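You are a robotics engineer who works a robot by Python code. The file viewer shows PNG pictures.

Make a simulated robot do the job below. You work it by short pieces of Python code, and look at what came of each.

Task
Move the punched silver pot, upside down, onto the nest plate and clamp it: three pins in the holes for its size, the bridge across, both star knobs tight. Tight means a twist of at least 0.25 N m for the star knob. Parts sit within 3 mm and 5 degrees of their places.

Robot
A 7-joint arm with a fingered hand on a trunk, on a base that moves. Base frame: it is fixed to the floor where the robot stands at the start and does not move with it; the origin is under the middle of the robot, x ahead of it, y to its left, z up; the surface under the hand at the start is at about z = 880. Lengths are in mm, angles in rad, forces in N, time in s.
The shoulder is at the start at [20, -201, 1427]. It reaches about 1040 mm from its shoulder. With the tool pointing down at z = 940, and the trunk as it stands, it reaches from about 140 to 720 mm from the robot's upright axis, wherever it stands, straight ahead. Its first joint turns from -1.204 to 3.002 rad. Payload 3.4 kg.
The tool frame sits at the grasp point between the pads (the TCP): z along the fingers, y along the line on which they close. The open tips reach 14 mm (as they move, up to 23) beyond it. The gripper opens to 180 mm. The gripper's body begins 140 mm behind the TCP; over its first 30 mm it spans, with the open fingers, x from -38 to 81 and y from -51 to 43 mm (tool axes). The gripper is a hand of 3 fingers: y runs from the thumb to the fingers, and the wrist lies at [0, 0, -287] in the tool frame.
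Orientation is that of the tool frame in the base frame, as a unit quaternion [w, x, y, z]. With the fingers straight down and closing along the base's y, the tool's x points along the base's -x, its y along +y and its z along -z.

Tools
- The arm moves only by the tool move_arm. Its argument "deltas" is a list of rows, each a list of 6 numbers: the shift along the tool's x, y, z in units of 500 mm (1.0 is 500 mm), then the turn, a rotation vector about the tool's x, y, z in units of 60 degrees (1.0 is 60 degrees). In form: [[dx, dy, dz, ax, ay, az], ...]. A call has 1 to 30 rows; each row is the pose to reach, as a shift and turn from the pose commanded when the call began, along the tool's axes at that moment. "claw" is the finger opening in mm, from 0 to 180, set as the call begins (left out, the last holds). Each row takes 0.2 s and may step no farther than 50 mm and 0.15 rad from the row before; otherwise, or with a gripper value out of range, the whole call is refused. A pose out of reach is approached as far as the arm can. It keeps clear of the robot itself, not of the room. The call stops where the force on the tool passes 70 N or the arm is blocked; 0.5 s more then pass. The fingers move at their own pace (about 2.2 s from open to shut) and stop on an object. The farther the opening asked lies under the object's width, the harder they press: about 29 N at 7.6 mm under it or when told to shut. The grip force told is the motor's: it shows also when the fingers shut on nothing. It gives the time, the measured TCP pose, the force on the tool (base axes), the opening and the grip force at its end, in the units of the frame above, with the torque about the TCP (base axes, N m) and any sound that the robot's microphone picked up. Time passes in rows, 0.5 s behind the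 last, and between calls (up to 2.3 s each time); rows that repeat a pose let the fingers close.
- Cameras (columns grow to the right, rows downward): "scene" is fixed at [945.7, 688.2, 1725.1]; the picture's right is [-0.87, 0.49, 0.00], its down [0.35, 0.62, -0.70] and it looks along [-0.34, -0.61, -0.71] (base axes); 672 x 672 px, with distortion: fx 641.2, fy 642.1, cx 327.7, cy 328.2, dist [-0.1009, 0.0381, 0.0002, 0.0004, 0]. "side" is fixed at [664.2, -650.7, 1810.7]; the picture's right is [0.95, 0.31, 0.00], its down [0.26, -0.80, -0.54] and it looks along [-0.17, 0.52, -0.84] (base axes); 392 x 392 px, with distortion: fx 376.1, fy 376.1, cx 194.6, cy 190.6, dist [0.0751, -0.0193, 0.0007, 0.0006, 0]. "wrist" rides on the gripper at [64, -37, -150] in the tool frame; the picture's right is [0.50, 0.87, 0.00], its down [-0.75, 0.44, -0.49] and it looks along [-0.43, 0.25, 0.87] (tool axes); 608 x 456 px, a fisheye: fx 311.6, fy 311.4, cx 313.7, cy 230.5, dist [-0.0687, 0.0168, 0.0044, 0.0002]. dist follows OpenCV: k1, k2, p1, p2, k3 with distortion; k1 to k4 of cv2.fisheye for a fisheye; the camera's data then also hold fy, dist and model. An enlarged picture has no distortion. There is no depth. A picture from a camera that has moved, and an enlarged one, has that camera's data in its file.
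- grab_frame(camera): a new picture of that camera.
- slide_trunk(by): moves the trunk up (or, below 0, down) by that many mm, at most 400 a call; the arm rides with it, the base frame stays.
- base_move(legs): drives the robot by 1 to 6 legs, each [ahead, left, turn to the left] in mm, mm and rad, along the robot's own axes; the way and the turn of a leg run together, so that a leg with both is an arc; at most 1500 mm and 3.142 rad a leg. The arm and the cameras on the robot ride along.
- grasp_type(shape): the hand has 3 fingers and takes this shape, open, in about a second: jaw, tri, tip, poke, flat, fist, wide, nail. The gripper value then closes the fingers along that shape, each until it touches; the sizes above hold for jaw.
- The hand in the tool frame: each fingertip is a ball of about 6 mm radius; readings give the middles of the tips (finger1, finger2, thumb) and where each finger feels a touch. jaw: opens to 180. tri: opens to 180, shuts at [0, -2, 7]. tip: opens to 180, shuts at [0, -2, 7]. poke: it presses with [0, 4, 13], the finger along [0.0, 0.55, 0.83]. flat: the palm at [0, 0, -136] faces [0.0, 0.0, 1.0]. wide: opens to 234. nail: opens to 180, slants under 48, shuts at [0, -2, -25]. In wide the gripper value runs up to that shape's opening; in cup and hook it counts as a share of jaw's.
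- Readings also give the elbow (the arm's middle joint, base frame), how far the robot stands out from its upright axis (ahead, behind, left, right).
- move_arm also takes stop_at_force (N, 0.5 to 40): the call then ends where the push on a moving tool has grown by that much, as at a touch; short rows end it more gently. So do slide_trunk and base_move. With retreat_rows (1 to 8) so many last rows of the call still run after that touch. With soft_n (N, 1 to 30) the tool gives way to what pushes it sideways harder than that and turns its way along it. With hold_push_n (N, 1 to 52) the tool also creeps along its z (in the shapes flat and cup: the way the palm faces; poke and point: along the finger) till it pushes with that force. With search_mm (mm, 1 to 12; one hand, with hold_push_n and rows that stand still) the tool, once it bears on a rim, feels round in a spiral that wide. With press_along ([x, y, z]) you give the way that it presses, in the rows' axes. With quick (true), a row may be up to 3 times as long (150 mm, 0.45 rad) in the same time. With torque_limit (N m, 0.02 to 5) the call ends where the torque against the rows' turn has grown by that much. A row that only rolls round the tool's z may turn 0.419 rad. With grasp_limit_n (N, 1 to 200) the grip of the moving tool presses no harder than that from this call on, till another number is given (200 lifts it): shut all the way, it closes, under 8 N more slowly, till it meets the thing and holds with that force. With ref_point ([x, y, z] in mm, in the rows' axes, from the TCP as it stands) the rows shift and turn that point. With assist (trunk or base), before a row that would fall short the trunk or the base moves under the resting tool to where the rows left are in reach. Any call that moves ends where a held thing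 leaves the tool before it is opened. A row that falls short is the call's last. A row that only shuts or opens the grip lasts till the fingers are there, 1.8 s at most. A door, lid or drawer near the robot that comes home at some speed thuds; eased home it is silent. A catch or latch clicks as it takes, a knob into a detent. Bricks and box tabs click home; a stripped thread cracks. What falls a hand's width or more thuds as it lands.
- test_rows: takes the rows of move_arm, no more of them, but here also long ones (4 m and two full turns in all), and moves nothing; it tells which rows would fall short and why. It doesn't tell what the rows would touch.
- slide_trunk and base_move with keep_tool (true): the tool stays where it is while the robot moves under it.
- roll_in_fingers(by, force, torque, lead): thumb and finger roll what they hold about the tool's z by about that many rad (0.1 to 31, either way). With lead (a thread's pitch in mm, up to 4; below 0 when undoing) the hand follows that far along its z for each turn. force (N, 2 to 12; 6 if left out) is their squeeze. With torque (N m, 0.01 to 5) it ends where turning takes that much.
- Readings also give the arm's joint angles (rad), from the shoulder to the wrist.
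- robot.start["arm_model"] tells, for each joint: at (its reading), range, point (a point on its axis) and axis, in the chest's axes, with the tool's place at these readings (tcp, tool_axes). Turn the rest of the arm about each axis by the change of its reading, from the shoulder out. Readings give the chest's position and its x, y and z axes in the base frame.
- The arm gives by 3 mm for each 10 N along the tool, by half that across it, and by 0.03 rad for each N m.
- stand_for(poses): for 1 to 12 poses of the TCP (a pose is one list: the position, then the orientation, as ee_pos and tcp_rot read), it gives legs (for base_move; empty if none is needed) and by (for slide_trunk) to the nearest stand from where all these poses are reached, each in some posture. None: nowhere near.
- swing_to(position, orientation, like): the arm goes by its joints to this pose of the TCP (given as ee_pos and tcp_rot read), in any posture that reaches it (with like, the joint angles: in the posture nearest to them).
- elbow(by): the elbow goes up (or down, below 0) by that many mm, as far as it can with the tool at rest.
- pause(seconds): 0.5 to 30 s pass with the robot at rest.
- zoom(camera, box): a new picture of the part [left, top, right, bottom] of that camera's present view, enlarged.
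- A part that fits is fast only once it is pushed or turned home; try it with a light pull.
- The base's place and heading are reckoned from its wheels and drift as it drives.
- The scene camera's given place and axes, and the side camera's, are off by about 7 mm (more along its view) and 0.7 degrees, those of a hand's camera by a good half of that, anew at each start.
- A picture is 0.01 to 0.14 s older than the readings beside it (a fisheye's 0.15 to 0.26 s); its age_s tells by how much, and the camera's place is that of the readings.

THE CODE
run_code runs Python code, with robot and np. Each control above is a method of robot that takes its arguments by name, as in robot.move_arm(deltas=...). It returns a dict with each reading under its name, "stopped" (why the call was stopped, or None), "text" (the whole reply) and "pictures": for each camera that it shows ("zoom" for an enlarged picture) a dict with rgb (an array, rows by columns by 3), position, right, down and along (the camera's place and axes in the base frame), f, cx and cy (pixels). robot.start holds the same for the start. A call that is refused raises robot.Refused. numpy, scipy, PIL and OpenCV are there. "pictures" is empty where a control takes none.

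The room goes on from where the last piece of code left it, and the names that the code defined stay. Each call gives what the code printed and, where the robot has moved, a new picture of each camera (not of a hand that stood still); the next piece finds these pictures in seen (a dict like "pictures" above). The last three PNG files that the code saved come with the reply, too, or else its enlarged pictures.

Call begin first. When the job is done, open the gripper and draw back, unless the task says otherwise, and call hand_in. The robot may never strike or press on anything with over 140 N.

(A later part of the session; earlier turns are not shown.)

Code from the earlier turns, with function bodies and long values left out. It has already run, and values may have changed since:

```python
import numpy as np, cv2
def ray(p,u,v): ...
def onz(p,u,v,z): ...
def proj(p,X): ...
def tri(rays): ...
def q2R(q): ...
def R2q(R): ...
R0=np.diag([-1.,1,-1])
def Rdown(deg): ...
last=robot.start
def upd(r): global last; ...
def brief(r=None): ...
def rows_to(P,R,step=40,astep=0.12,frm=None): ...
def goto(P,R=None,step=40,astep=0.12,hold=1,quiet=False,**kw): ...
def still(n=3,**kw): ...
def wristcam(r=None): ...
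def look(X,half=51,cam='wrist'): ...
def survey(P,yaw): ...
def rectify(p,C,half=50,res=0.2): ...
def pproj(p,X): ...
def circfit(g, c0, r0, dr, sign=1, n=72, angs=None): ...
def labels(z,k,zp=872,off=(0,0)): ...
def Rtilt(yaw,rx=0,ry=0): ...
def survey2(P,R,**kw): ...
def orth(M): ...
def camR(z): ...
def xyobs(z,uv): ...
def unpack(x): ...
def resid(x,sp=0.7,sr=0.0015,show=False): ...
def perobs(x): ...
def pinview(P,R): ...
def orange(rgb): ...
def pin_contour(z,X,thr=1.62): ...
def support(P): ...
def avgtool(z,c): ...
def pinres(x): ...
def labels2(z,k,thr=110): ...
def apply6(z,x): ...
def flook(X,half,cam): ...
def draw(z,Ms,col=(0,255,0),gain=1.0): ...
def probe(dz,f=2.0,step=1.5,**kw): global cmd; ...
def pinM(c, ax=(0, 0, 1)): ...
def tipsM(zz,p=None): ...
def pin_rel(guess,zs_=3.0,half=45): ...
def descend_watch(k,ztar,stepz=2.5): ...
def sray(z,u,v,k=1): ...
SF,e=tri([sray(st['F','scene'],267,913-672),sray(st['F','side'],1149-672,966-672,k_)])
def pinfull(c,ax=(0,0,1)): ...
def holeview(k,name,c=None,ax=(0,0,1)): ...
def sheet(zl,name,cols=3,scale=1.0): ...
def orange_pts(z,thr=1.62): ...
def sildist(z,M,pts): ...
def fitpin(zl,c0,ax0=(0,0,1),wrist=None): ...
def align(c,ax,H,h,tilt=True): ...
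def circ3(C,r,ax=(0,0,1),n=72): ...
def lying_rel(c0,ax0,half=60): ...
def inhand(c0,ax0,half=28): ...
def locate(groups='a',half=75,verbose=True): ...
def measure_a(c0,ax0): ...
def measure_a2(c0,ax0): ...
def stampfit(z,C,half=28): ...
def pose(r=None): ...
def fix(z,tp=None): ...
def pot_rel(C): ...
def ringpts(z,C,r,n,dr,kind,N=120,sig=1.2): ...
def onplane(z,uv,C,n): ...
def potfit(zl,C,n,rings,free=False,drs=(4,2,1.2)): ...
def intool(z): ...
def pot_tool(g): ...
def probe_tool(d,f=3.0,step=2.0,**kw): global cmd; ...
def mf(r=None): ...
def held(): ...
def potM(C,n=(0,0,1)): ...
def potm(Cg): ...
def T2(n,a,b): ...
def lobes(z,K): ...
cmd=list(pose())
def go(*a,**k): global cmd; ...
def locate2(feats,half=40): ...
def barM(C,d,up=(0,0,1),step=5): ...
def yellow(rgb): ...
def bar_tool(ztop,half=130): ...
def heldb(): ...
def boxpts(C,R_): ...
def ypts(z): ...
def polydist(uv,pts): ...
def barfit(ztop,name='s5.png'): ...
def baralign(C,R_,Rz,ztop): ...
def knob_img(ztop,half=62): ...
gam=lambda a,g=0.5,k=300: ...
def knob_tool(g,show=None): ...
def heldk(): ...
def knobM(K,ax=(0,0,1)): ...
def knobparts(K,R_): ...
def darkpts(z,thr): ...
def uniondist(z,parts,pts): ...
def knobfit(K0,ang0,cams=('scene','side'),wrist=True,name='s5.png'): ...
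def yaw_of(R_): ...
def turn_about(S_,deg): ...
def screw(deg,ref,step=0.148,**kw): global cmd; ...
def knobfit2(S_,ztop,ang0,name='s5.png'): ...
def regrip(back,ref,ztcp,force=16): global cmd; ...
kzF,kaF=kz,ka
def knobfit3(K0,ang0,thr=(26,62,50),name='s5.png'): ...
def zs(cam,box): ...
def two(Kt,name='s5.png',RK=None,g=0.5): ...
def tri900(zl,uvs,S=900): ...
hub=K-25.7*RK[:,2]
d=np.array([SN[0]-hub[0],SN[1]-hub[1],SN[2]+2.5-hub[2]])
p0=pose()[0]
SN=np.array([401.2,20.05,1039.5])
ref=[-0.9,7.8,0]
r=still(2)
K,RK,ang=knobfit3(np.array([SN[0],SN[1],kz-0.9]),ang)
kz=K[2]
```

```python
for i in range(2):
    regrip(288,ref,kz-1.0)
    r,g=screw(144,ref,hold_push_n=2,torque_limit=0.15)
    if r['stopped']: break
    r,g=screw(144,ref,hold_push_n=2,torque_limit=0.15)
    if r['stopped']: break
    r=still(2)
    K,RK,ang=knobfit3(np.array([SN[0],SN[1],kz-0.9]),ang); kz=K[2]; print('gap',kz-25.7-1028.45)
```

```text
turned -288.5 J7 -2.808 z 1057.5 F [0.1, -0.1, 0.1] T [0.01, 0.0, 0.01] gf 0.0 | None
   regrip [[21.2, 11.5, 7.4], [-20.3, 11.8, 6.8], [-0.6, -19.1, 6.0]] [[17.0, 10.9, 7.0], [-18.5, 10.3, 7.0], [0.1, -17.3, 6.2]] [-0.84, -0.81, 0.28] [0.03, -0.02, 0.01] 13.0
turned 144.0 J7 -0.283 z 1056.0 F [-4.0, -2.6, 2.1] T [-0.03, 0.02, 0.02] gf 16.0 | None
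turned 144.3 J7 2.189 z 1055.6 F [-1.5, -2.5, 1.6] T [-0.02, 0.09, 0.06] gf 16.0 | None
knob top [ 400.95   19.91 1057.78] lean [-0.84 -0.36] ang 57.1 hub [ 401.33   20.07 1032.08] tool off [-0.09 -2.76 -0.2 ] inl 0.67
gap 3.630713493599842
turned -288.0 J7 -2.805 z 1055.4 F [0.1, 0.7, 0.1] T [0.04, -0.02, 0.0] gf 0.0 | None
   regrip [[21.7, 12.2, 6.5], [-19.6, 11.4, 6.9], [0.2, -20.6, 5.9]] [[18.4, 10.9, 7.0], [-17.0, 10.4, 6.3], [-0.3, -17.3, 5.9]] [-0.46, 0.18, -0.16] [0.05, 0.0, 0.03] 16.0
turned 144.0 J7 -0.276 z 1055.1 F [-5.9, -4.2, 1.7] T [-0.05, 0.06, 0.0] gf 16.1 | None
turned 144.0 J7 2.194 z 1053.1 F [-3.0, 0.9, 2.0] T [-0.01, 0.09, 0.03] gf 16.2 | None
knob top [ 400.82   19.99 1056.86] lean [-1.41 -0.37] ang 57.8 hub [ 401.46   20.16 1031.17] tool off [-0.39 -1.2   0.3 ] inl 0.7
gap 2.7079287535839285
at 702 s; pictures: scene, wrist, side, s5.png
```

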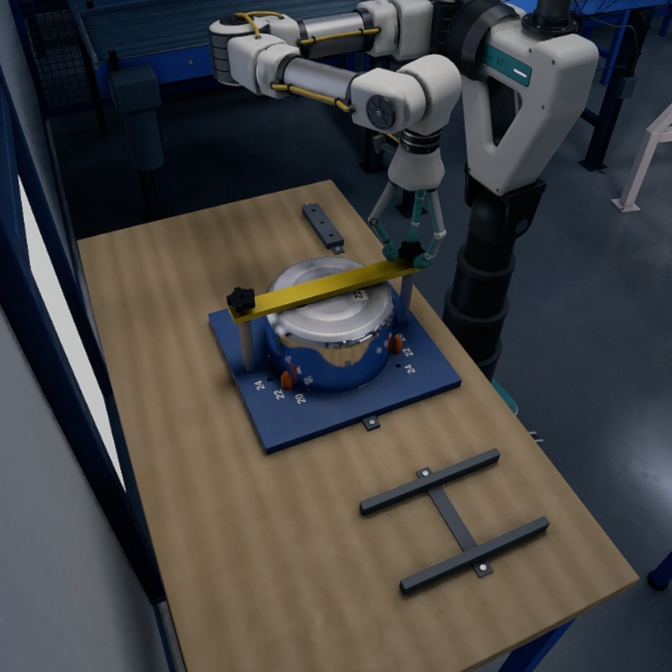

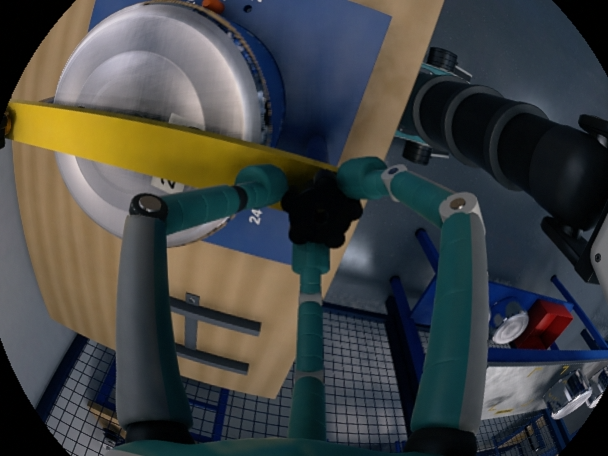

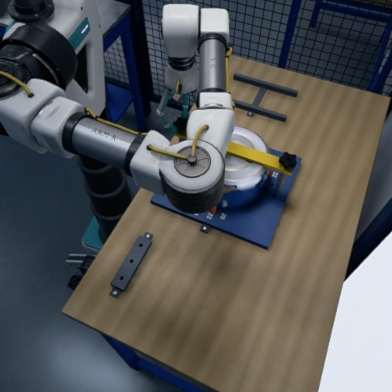

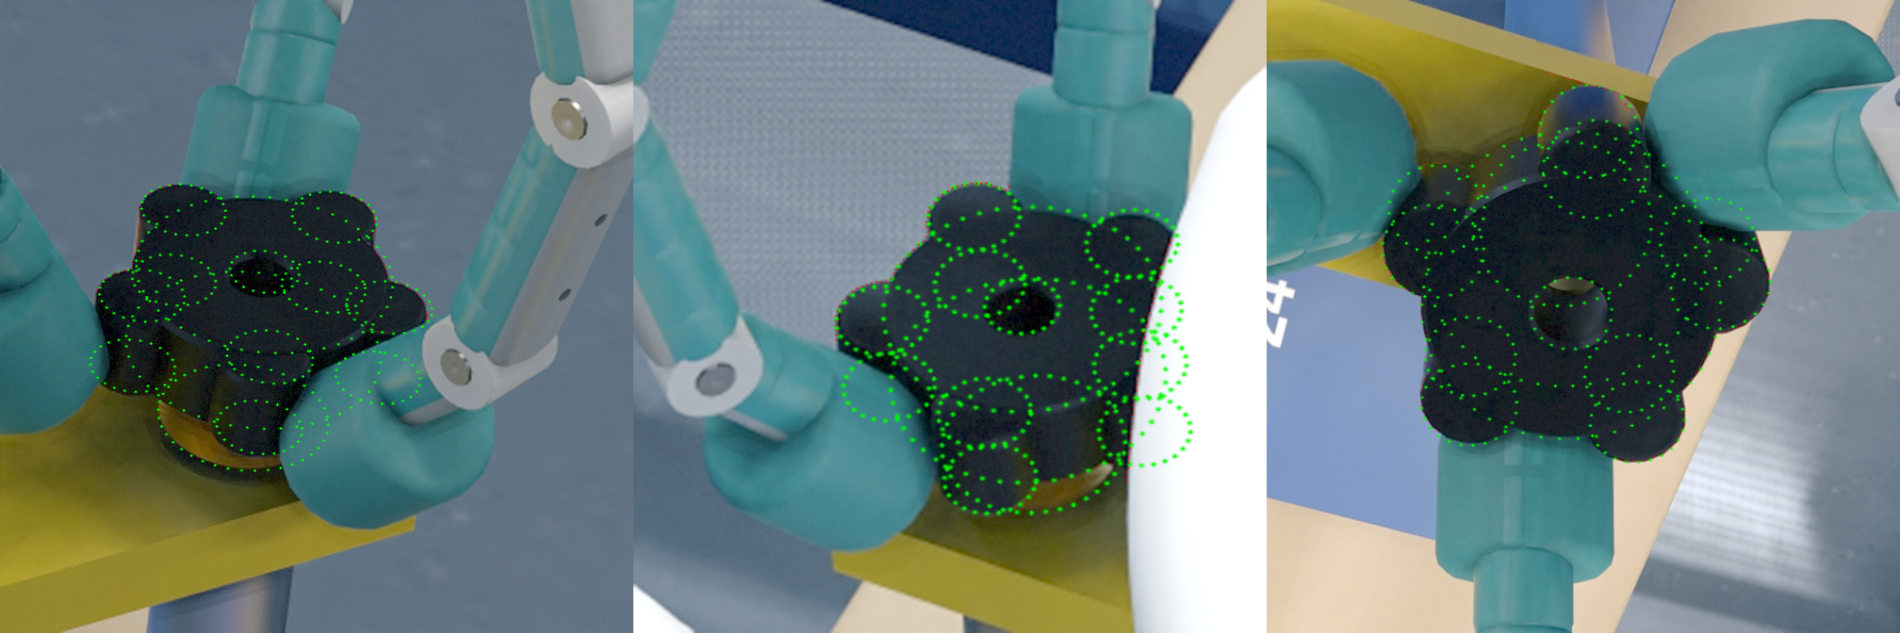

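```python
go(cmd[0]+[-0.6,-0.3,0],hold=1,quiet=True)
for i in range(2):
    regrip(288,ref,kz-1.0)
    r,g=screw(144,ref,hold_push_n=2,torque_limit=0.15)
    if r['stopped']: break
    r,g=screw(144,ref,hold_push_n=2,torque_limit=0.15)
    if r['stopped']: break
    r=still(2)
    K,RK,ang=knobfit3(np.array([SN[0],SN[1],kz-0.9]),ang); kz=K[2]; print('gap',kz-25.7-1028.45)
```

```text
turned -288.1 J7 -2.806 z 1056.1 F [-0.9, 0.4, -0.2] T [0.02, 0.01, 0.02] gf 0.1 | None
   regrip [[19.6, 11.3, 7.5], [-20.0, 11.7, 6.5], [0.0, -19.7, 7.7]] [[16.8, 9.9, 7.6], [-17.3, 10.1, 6.2], [-0.1, -16.5, 6.7]] [-0.65, -1.36, 0.1] [0.0, 0.02, 0.0] 15.9
turned 144.0 J7 -0.271 z 1055.4 F [-1.5, -4.0, 0.3] T [-0.11, 0.04, 0.02] gf 16.0 | None
turned 143.9 J7 2.196 z 1054.5 F [-2.6, -1.9, 1.7] T [-0.01, 0.02, 0.04] gf 16.2 | None
knob top [ 400.66   19.68 1055.44] lean [-0.72 -0.04] ang 57.3 hub [ 400.98   19.7  1029.74] tool off [-0.1  -2.01 -0.45] inl 0.75
gap 1.2866696646362925
turned -288.2 J7 -2.805 z 1052.8 F [1.1, 0.2, -0.1] T [-0.02, -0.03, 0.03] gf 0.0 | None
   regrip [[19.8, 11.5, 7.0], [-21.4, 11.4, 7.3], [0.0, -19.9, 5.4]] [[17.0, 10.7, 7.2], [-18.3, 10.9, 7.2], [-0.6, -17.5, 6.4]] [-0.52, -1.4, 0.17] [0.01, 0.02, -0.05] 16.6
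turned 144.2 J7 -0.272 z 1053.2 F [-3.5, -2.2, 1.5] T [-0.07, 0.02, -0.02] gf 15.9 | None
turned 144.1 J7 2.197 z 1052.2 F [2.2, -2.8, 1.4] T [-0.03, -0.04, 0.12] gf 16.5 | None
knob top [ 401.02   20.04 1054.88] lean [-0.77 -0.14] ang 58.5 hub [ 401.36   20.1  1029.19] tool off [ 0.68 -2.14  0.26] inl 0.68
gap 0.7343931902075838
at 740 s; pictures: scene, wrist, side, s5.png
```

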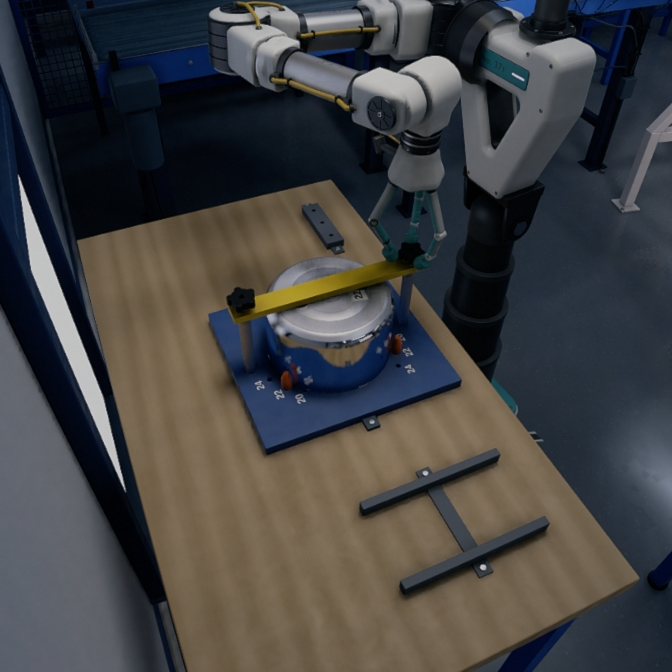

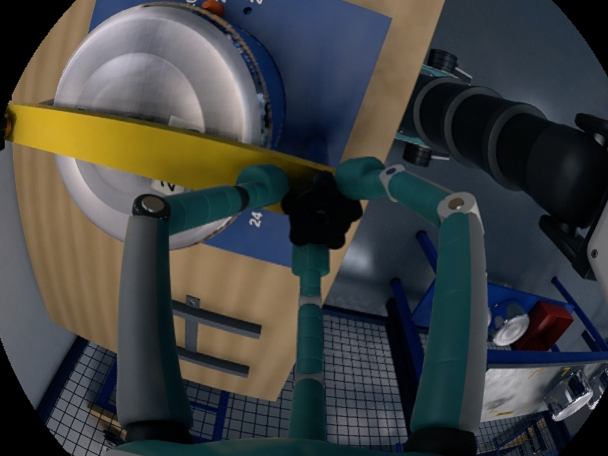

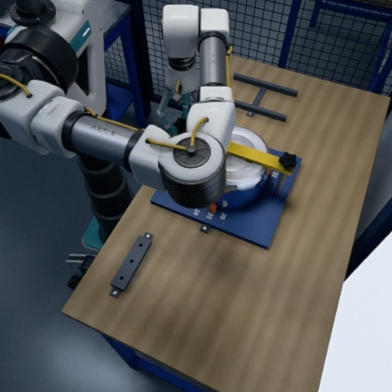

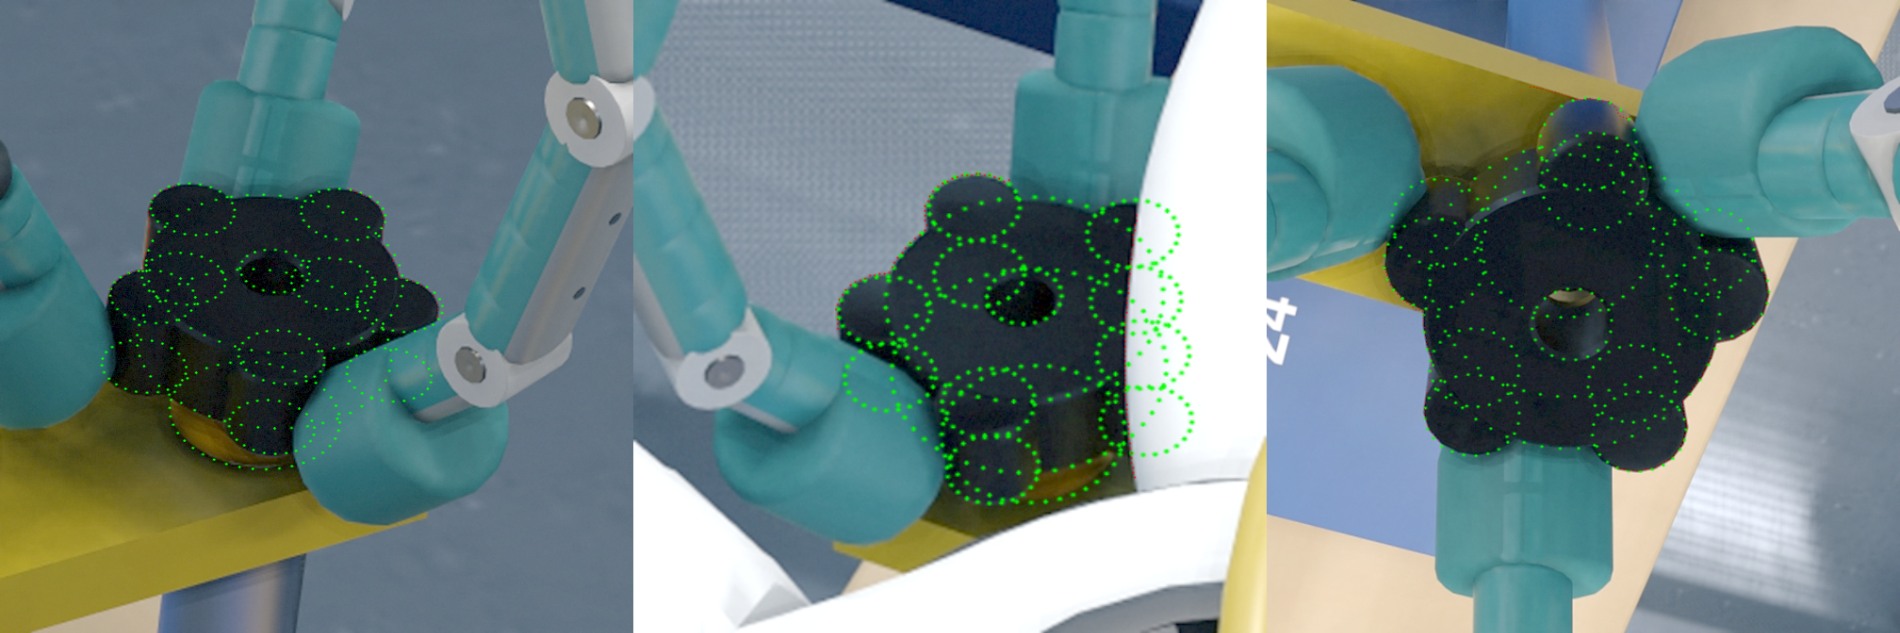

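```python
def twist(n=4):
    T=[];F=[]
    for i in range(n):
        r=upd(robot.pause(seconds=0.5)); T.append(r['torque']); F.append(mf(r))
    T=np.mean(T,0); F=np.mean(F,0); a=-(pose()[1]@np.array(ref,float))/1000
    t=T[2]+np.cross(a,F)[2]; print('   twist',round(t,3),'(raw',round(T[2],3),') F',np.round(F,1),'gf',r['gripper_force'],'J7',r['joint angles'][6]); return t
twist()
regrip(288,ref,kz-1.0); twist()
for i in range(6):
    r,g=screw(48,ref,step=0.06,hold_push_n=2,torque_limit=0.15); t=twist(2)
    if r['stopped'] or t>0.17: break
K,RK,ang=knobfit3(np.array([SN[0],SN[1],kz-0.5]),(yaw_of(cmd[1])+58)%72); kz=K[2]; print('gap',kz-25.7-1028.45)
```

```text
twist 0.05 (raw 0.065 ) F [ 2.4 -3.2  2.1] gf 16.0 J7 2.199
turned -288.4 J7 -2.801 z 1053.3 F [-0.4, 0.2, 0.5] T [0.0, 0.04, -0.02] gf 0.1 | None
   regrip [[19.7, 11.2, 6.6], [-21.0, 11.7, 6.2], [0.2, -20.0, 5.9]] [[17.3, 10.6, 6.9], [-17.7, 10.1, 7.2], [0.8, -17.1, 6.5]] [0.34, -0.35, -0.13] [0.08, -0.04, 0.02] 15.3
   twist 0.025 (raw 0.022 ) F [ 0.2 -0.8  0.2] gf 15.8 J7 -2.798
turned 48.0 J7 -1.946 z 1051.3 F [1.0, -1.5, 2.0] T [0.01, 0.0, 0.13] gf 16.3 | None
   twist 0.099 (raw 0.095 ) F [-0.4 -0.9  2. ] gf 16.2 J7 -1.946
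turned 32.9 J7 -1.368 z 1053.0 F [-1.0, 1.9, 1.5] T [-0.05, -0.05, 0.14] gf 15.8 | stopped in row 11: the torque grew by the amount asked; the commanded pose is now the measured one
   twist 0.138 (raw 0.16 ) F [-0.2  2.8 -0. ] gf 15.5 J7 -1.37
knob top [ 400.67   19.57 1054.44] lean [-0.41 -1.11] ang 55.5 hub [ 400.86   20.07 1028.75] tool off [-0.53 -1.43 -1.05] inl 0.69
gap 0.29288796772925707
at 765 s; pictures: scene, wrist, side, s5.png
```

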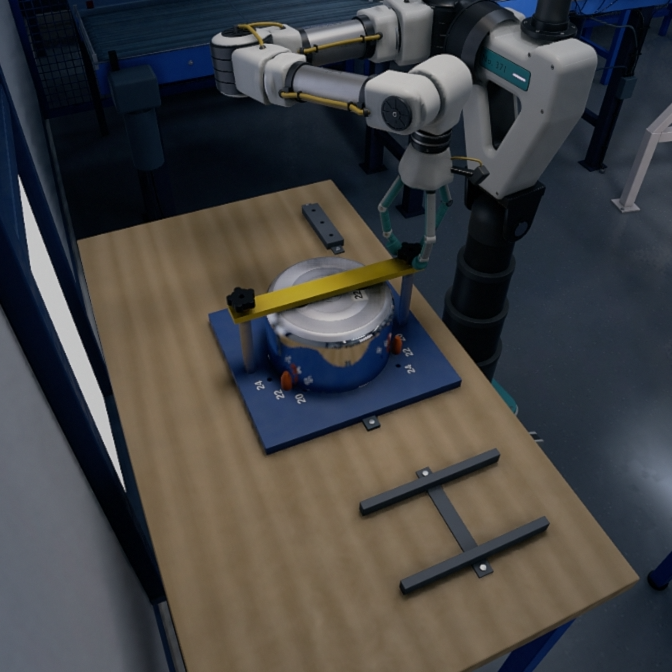

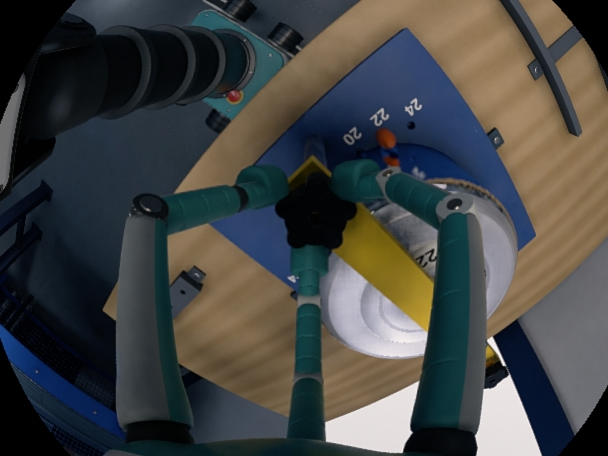

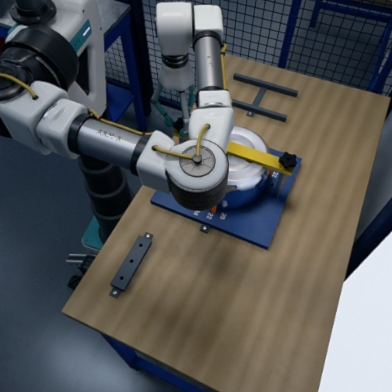

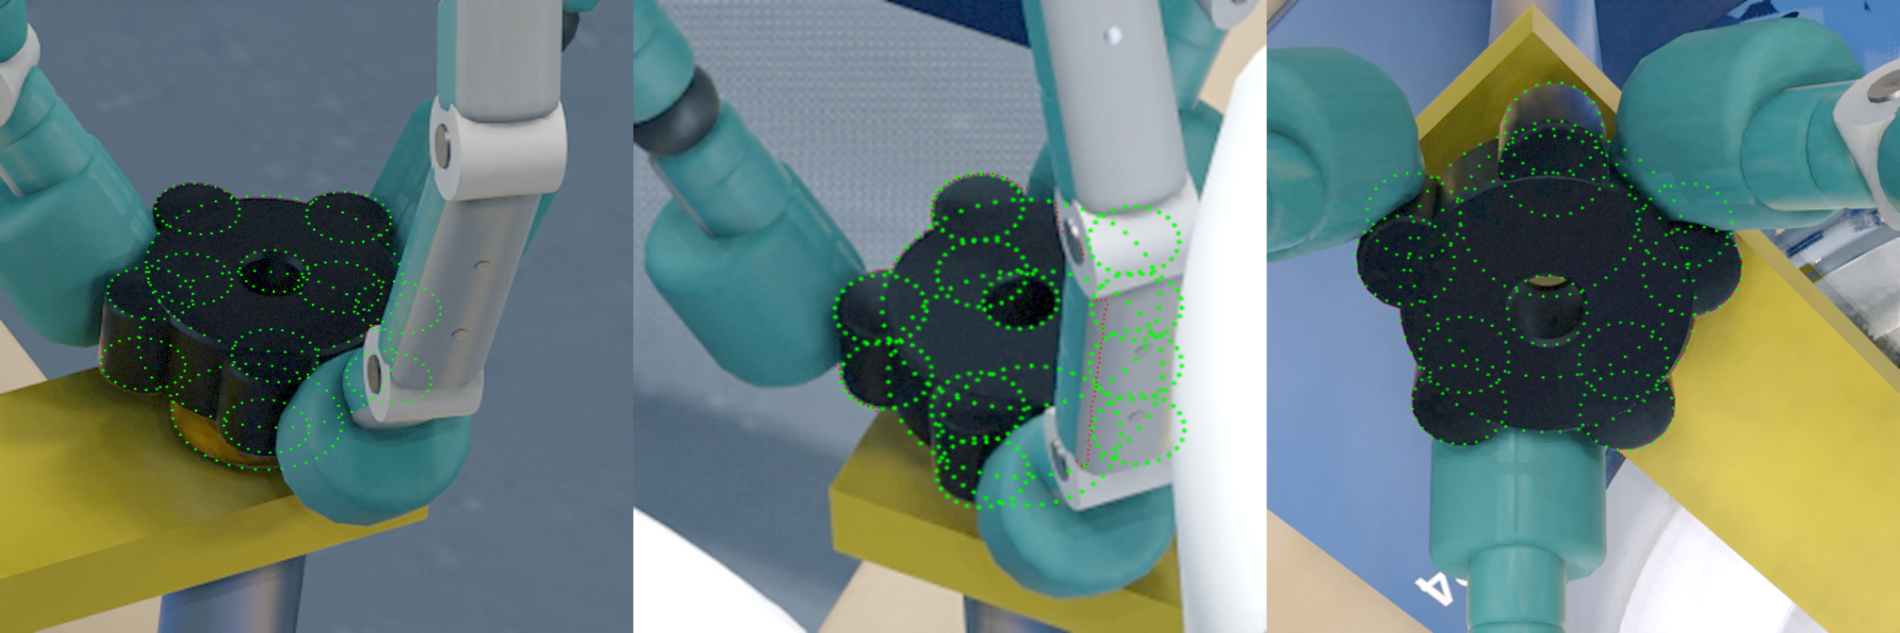

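```python
r=still(3,claw=76)
go(cmd[0]+[0,0,55],hold=1)
print(yaw_of(cmd[1]),last['joint angles'])
out=barfit(1028.5); print(out if not isinstance(out,tuple) else [o for o in out if np.size(o)<20])
kzF,kaF=knobfit2(SF,kzF,kaF,name='s6.png')
```

```text
t 768.1 p [ 391.45   21.6  1106.3 ] rot [ -0.25  -0.37 -80.75] F [0.1, -0.3, -0.1] T [-0.01, -0.01, -0.04] w 75.2 gf 0.1 stop None
   err [-2.52 -0.49 -1.7 ] [-0.4  -0.11  0.1 ]
-80.86018723634776 [1.662, 0.197, -1.388, 2.105, -1.403, 1.71, -1.37]
bar top [ 548.72    2.37 1027.83] roll,pitch,yaw [ 0.31 -0.4   0.31] holeN-stud [ -1.08  -2.66 -24.62] holeF-stud [ -0.63  -0.77 -22.55] inl 0.5
[array([ 548.72,    2.37, 1027.83]), array([[ 0.99,  0.1 , -0.01],
       [-0.1 ,  0.99, -0.  ],
       [ 0.01,  0.01,  1.  ]]), array([[ 0.99,  0.11,  0.  ],
       [-0.11,  0.99, -0.  ],
       [-0.  ,  0.  ,  1.  ]])]
   knob top z 1055.39 gap to bar 1.24 ang 49.5 inl 0.47
at 768 s; pictures: scene, wrist, side, s5.png, s6.png
```

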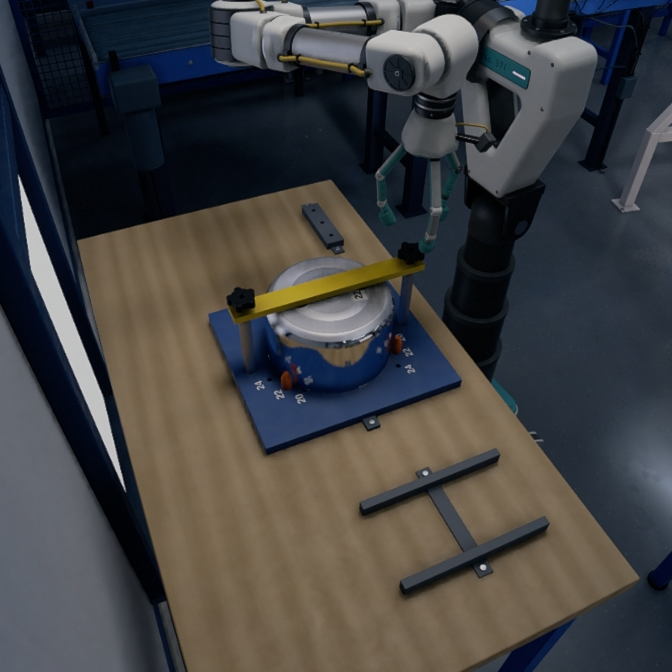

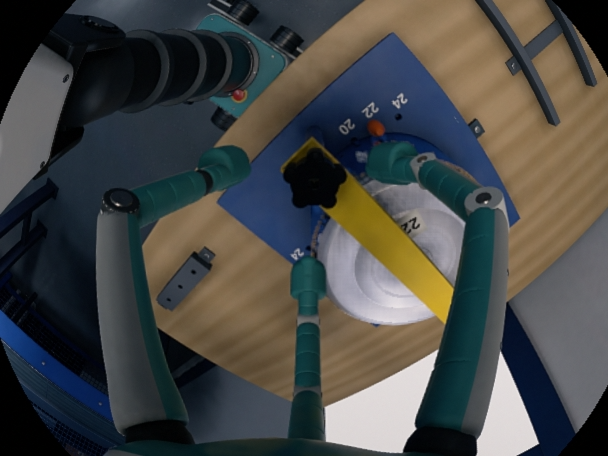

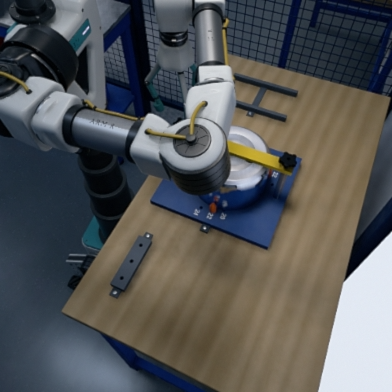

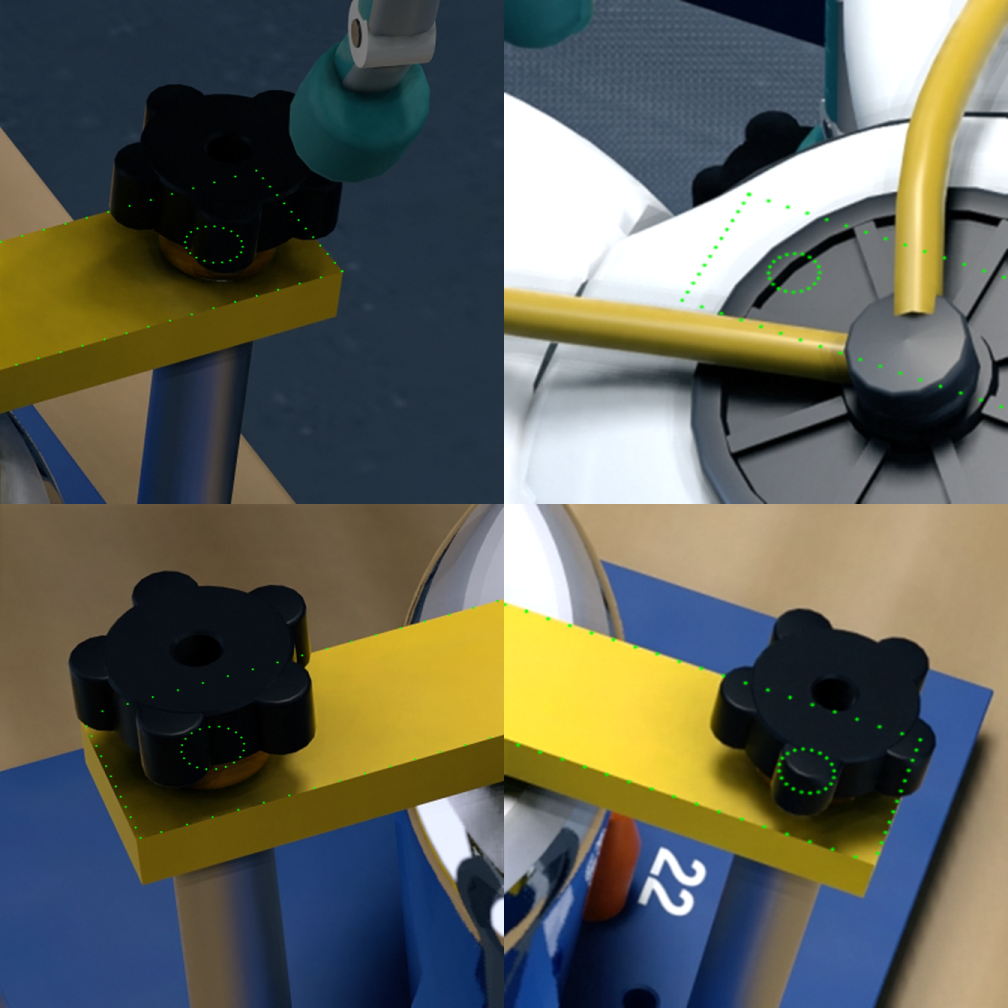

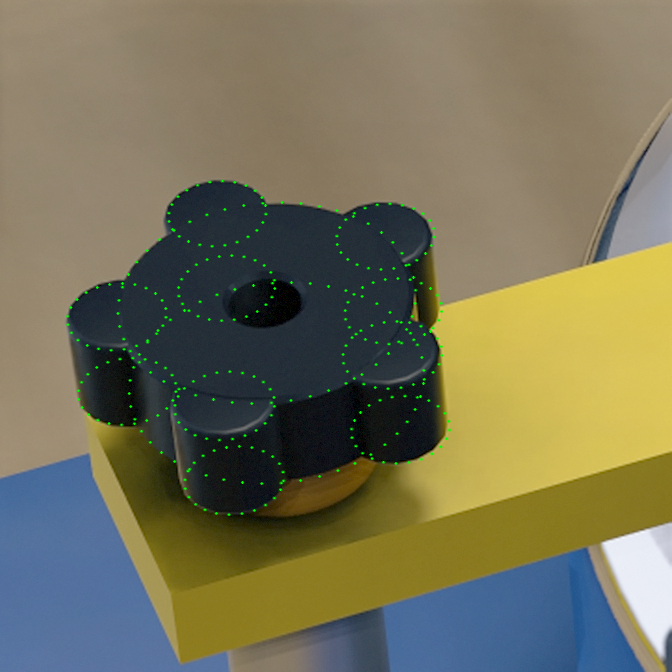

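```python
kzN,kaN=kz,ang
def onto(S_,ztop,ka_,psi0):
    psi=ka_-56.0; psi+=72*np.round((psi0-psi)/72); Rn=Rdown(psi)
    P=np.array([S_[0],S_[1],1110.])-Rn@np.array(ref,float)
    go(P,Rn,hold=0,quiet=True,claw=76); go(P+[0,0,ztop+22-1110],hold=4,quiet=True)
    e=np.array([S_[0],S_[1],ztop+22])-(pose()[0]+pose()[1]@np.array(ref,float)); print('psi',psi,'err',e,'J7',last['joint angles'][6])
    go(cmd[0]+e,hold=4,quiet=True)
    return knob_tool([-ref[0],ref[1],-22])
x,ph,im=onto(SF,kzF,kaF,282); sheet([im],'s5.png',cols=1)
```

```text
psi 281.54059575678997 err [ 1.76  1.15 -0.04] J7 -2.286
   knob in hand frame [  3.92   5.85 -21.54] inl 0.23 lobe angle 57.7
at 773 s; pictures: scene, wrist, side, s5.png
```

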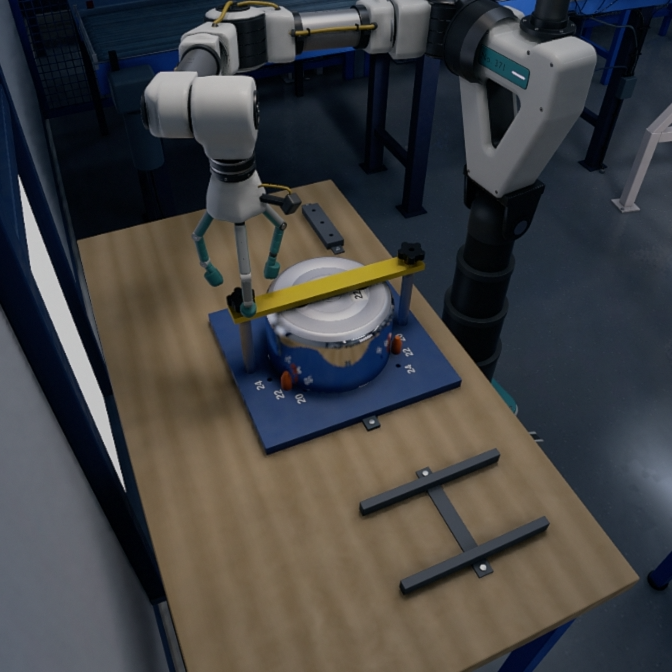

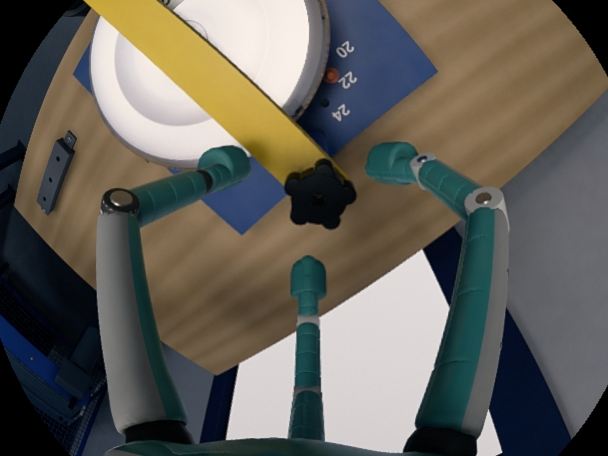

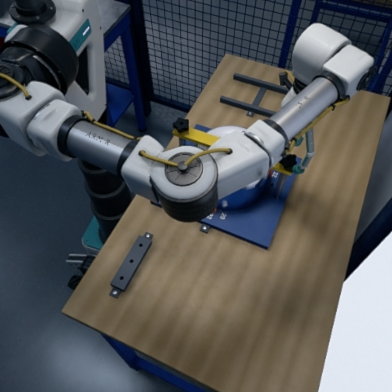

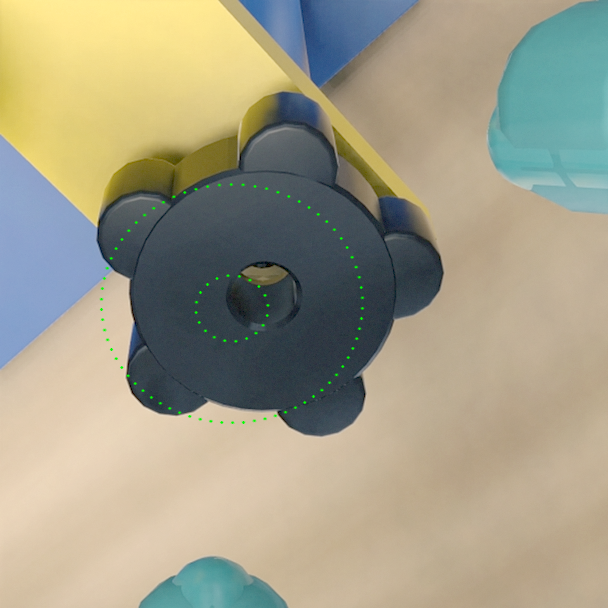

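```python
go(cmd[0]+cmd[1]@R0@np.array([-0.4,0.5,0]),hold=0,quiet=True)
r=probe(-23.5,4.0,3.0); assert not r['stopped']
def grip(force=16):
    r=still(1,claw=58); r=still(5,claw=0,grasp_limit_n=6); r=still(4,claw=0,grasp_limit_n=force)
    print('   grip',r['fingertips'],r.get('touch'),mf(),r['torque'],r['gripper_force'])
grip(); brief(); twist(2)
tot=0
for i in range(6):
    r,g=screw(48,ref,step=0.06,hold_push_n=2,torque_limit=0.15); t=twist(2); tot+=g
    if r['stopped'] or t>0.17: break
print(tot)
kzF,kaF=knobfit2(SF,kzF-tot/288,kaF)
```

```text
t 775.4 p [ 691.65  -11.9  1054.4 ] rot [ -0.5   -0.74 -78.55] F [-0.5, -0.2, 1.0] T [0.0, 0.01, -0.01] w 75.2 gf 0.1 stop None
   grip [[19.1, 11.2, 7.7], [-21.4, 12.2, 7.2], [0.0, -20.3, 5.7]] [[16.1, 10.0, 6.8], [-18.5, 10.9, 7.4], [-1.0, -17.6, 5.6]] [-0.79, 0.57, -0.14] [-0.03, -0.02, -0.04] 16.4
t 779.7 p [ 691.15  -12.4  1053.1 ] rot [ -0.5   -0.74 -78.55] F [-1.2, 0.6, -0.2] T [-0.03, -0.02, -0.04] w 34.8 gf 16.4 stop None
   twist -0.002 (raw 0.005 ) F [-1.4  0.8  0. ] gf 16.3 J7 -2.29
turned 47.4 J7 -1.466 z 1052.5 F [-2.3, 0.4, 1.9] T [-0.08, 0.01, 0.01] gf 16.2 | None
   twist 0.06 (raw 0.055 ) F [-1.6  0.6  2.6] gf 16.1 J7 -1.466
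turned 48.0 J7 -0.642 z 1053.0 F [-0.3, -0.4, 1.5] T [-0.06, 0.03, 0.02] gf 16.0 | None
   twist 0.031 (raw 0.035 ) F [ 0.5 -0.8  0.6] gf 16.3 J7 -0.641
turned 48.1 J7 0.182 z 1052.7 F [-1.6, -2.2, 1.0] T [0.0, 0.04, 0.04] gf 15.6 | None
   twist 0.022 (raw 0.03 ) F [-1.1 -2.3  0.8] gf 15.8 J7 0.182
turned 47.7 J7 1.002 z 1052.1 F [-2.3, -2.5, 3.3] T [-0.05, 0.04, 0.09] gf 16.1 | None
   twist 0.044 (raw 0.065 ) F [-2.4 -2.4  2.8] gf 15.8 J7 1.004
turned 47.9 J7 1.85 z 1051.6 F [-4.0, -3.5, 2.9] T [-0.05, 0.06, 0.09] gf 16.1 | None
   twist 0.058 (raw 0.095 ) F [-3.2 -3.6  3.1] gf 16.2 J7 1.852
turned 48.1 J7 2.704 z 1052.1 F [-4.9, -1.1, 2.1] T [-0.03, 0.09, 0.13] gf 16.6 | None
   twist 0.037 (raw 0.07 ) F [-4.8 -1.9  2.7] gf 16.2 J7 2.704
287.3001742340461
   knob top z 1054.12 gap to bar -0.03 ang 55.2 inl 0.32
at 807 s; pictures: scene, wrist, side, s5.png
```

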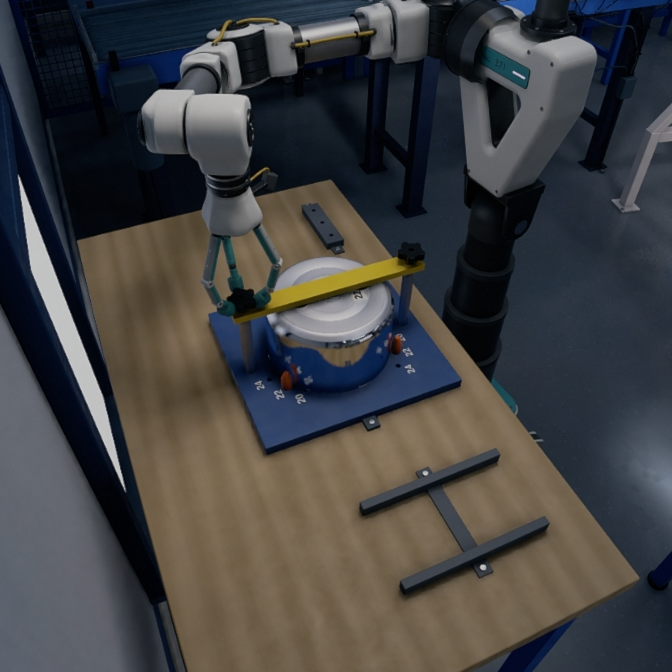

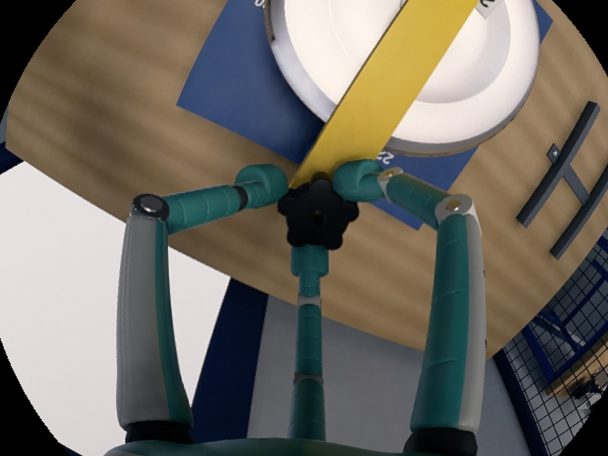

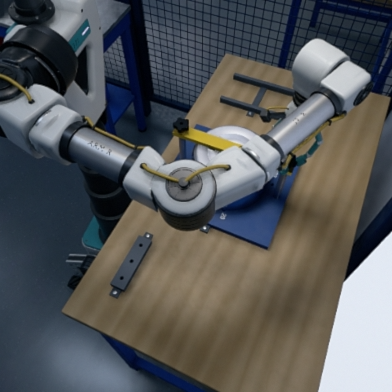

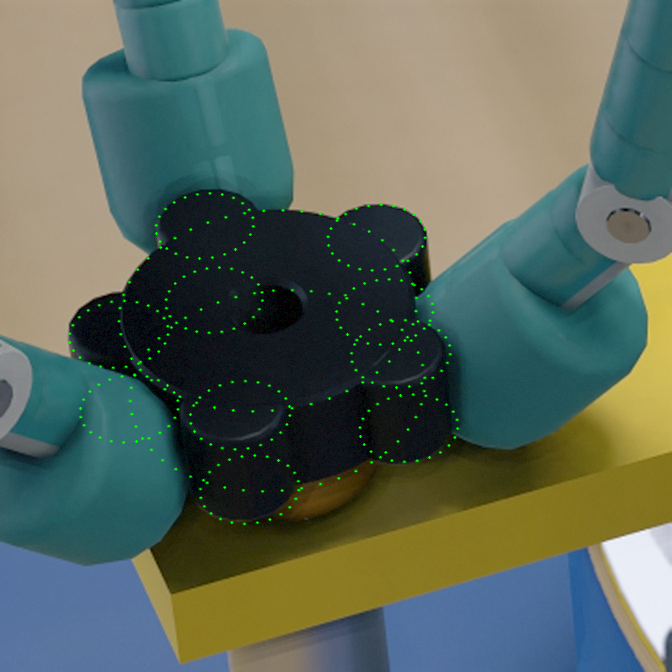

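```python
go(cmd[0]+[-0.6,-0.4,0],hold=1,quiet=True)
regrip(284,ref,kzF-0.5,force=22); twist(2); tot=0
for i in range(10):
    r,g=screw(24,ref,step=0.05,hold_push_n=2,torque_limit=0.2); t=twist(2); tot+=g
    if r['stopped'] or t>0.2: break
print(tot, r['fingertips'],r['touch'])
kzF,kaF=knobfit2(SF,kzF-tot/288,kaF); print('in hand',(kaF-yaw_of(cmd[1]))%72)
```

```text
turned -284.0 J7 -2.246 z 1052.6 F [0.9, -0.1, -0.3] T [0.01, 0.0, 0.02] gf 0.1 | None
   regrip [[17.8, 10.0, 6.2], [-22.1, 13.9, 6.5], [0.1, -17.9, 6.0]] [[14.6, 9.7, 6.2], [-20.2, 10.9, 7.2], [-1.9, -16.6, 6.0]] [-1.36, 1.09, 0.0] [-0.01, -0.05, -0.01] 22.5
   twist 0.004 (raw 0.025 ) F [-1.5  2.6 -0.1] gf 22.0 J7 -2.222
turned 23.5 J7 -1.812 z 1050.4 F [-0.7, 2.3, 3.1] T [-0.01, -0.01, 0.15] gf 22.3 | None
   twist 0.122 (raw 0.14 ) F [-0.1  2.5  2.4] gf 22.0 J7 -1.812
turned 23.8 J7 -1.401 z 1051.0 F [2.2, 1.4, 2.9] T [0.0, 0.01, 0.28] gf 22.3 | None
   twist 0.266 (raw 0.285 ) F [2.1 1.2 2.5] gf 21.8 J7 -1.401
47.38079933115243 [[18.7, 9.6, 6.6], [-22.2, 14.0, 7.5], [0.1, -17.9, 6.0]] [[15.4, 9.8, 5.9], [-19.3, 11.3, 6.6], [-2.7, -14.8, 5.6]]
   knob top z 1054.29 gap to bar 0.14 ang 6.6 inl 0.41
in hand 65.10213199453065
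at 827 s; pictures: scene, wrist, side, s5.png
```

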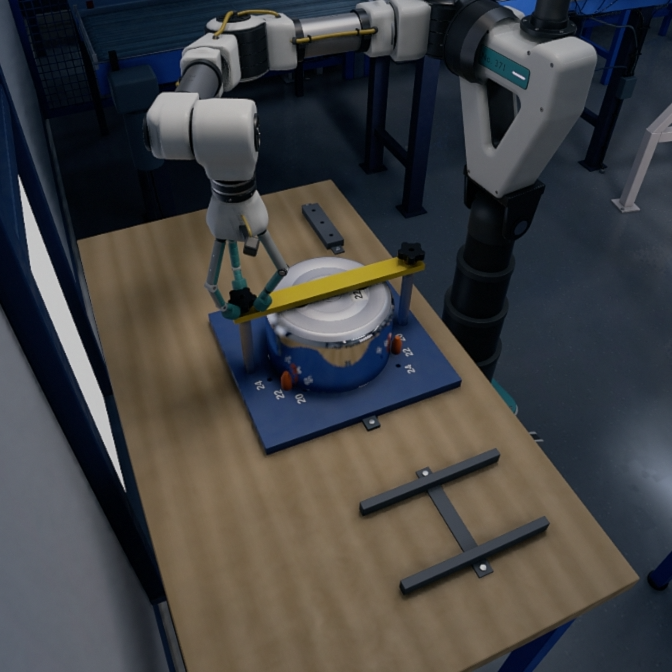

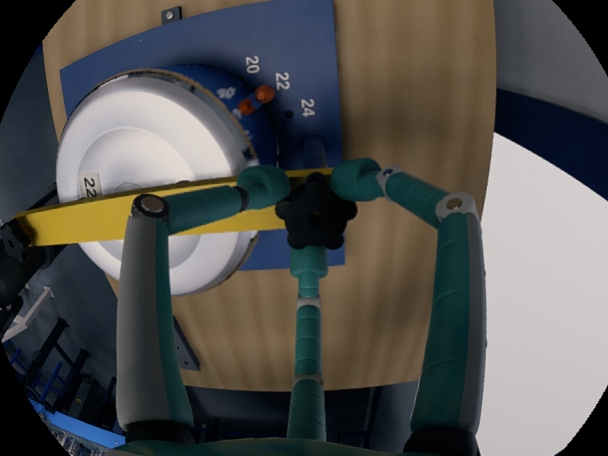

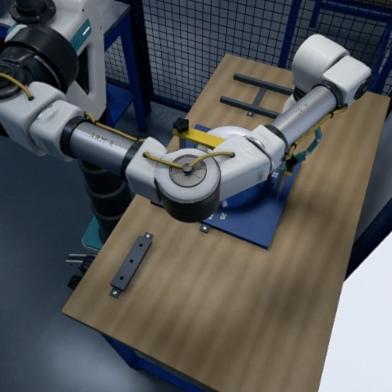

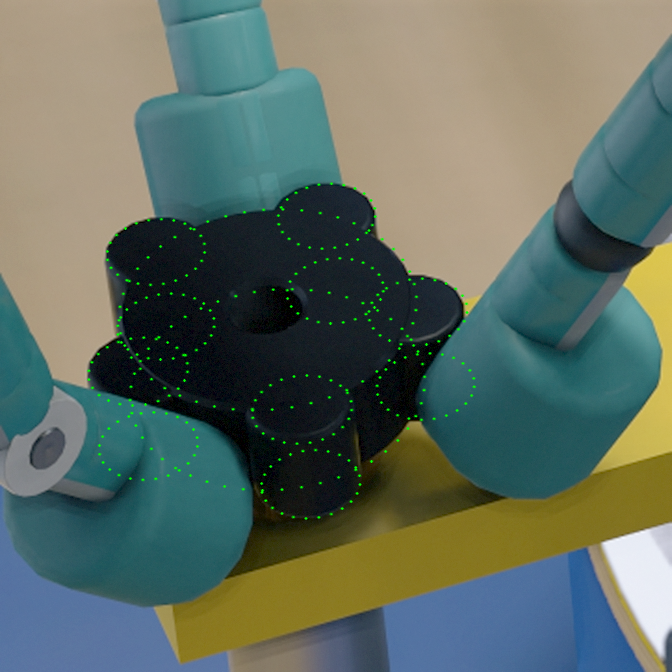

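```python
tot=0
for i in range(5):
    r,g=screw(8,ref,step=0.03,hold_push_n=2,torque_limit=0.2); t=twist(4); tot+=g
    if 'sound' in r['text']: print(r['text'])
    if r['stopped'] or t>0.38: break
print(tot, r['fingertips'],r['touch'])
kzF,kaF=knobfit2(SF,kzF-tot/288,kaF); print('in hand',(kaF-yaw_of(cmd[1]))%72)
```

```text
turned 7.9 J7 -1.267 z 1051.0 F [2.5, 2.3, 2.7] T [-0.07, 0.0, 0.34] gf 22.2 | None
   twist 0.316 (raw 0.335 ) F [2.1 1.3 2.6] gf 21.9 J7 -1.267
turned 7.8 J7 -1.129 z 1051.4 F [2.3, 0.5, 1.6] T [-0.03, -0.01, 0.34] gf 21.9 | None
   twist 0.293 (raw 0.315 ) F [2.9 0.5 1.6] gf 22.3 J7 -1.127
turned 8.1 J7 -0.991 z 1051.5 F [4.3, -1.9, 1.8] T [-0.03, 0.0, 0.26] gf 22.2 | None
   twist 0.233 (raw 0.258 ) F [ 3.9 -1.5  1. ] gf 22.2 J7 -0.99
turned 7.8 J7 -0.859 z 1051.0 F [3.1, -3.0, 3.1] T [-0.11, 0.03, 0.42] gf 21.8 | None
   twist 0.378 (raw 0.4 ) F [ 3.4 -2.5  2.8] gf 21.9 J7 -0.857
turned 7.7 J7 -0.724 z 1051.4 F [3.1, -4.1, 3.4] T [-0.11, 0.07, 0.53] gf 22.5 | None
   twist 0.442 (raw 0.465 ) F [ 3.1 -3.1  3.5] gf 21.9 J7 -0.721
39.2455180577643 [[17.1, 10.6, 6.2], [-22.0, 16.3, 6.3], [0.1, -14.0, 5.1]] [[15.3, 10.0, 6.4], [-21.6, 14.1, 5.6], [-1.9, -11.3, 4.7]]
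   knob top z 1054.33 gap to bar 0.18 ang 47.6 inl 0.61
in hand 2.040775879559021
at 846 s; pictures: scene, wrist, side, s5.png
```

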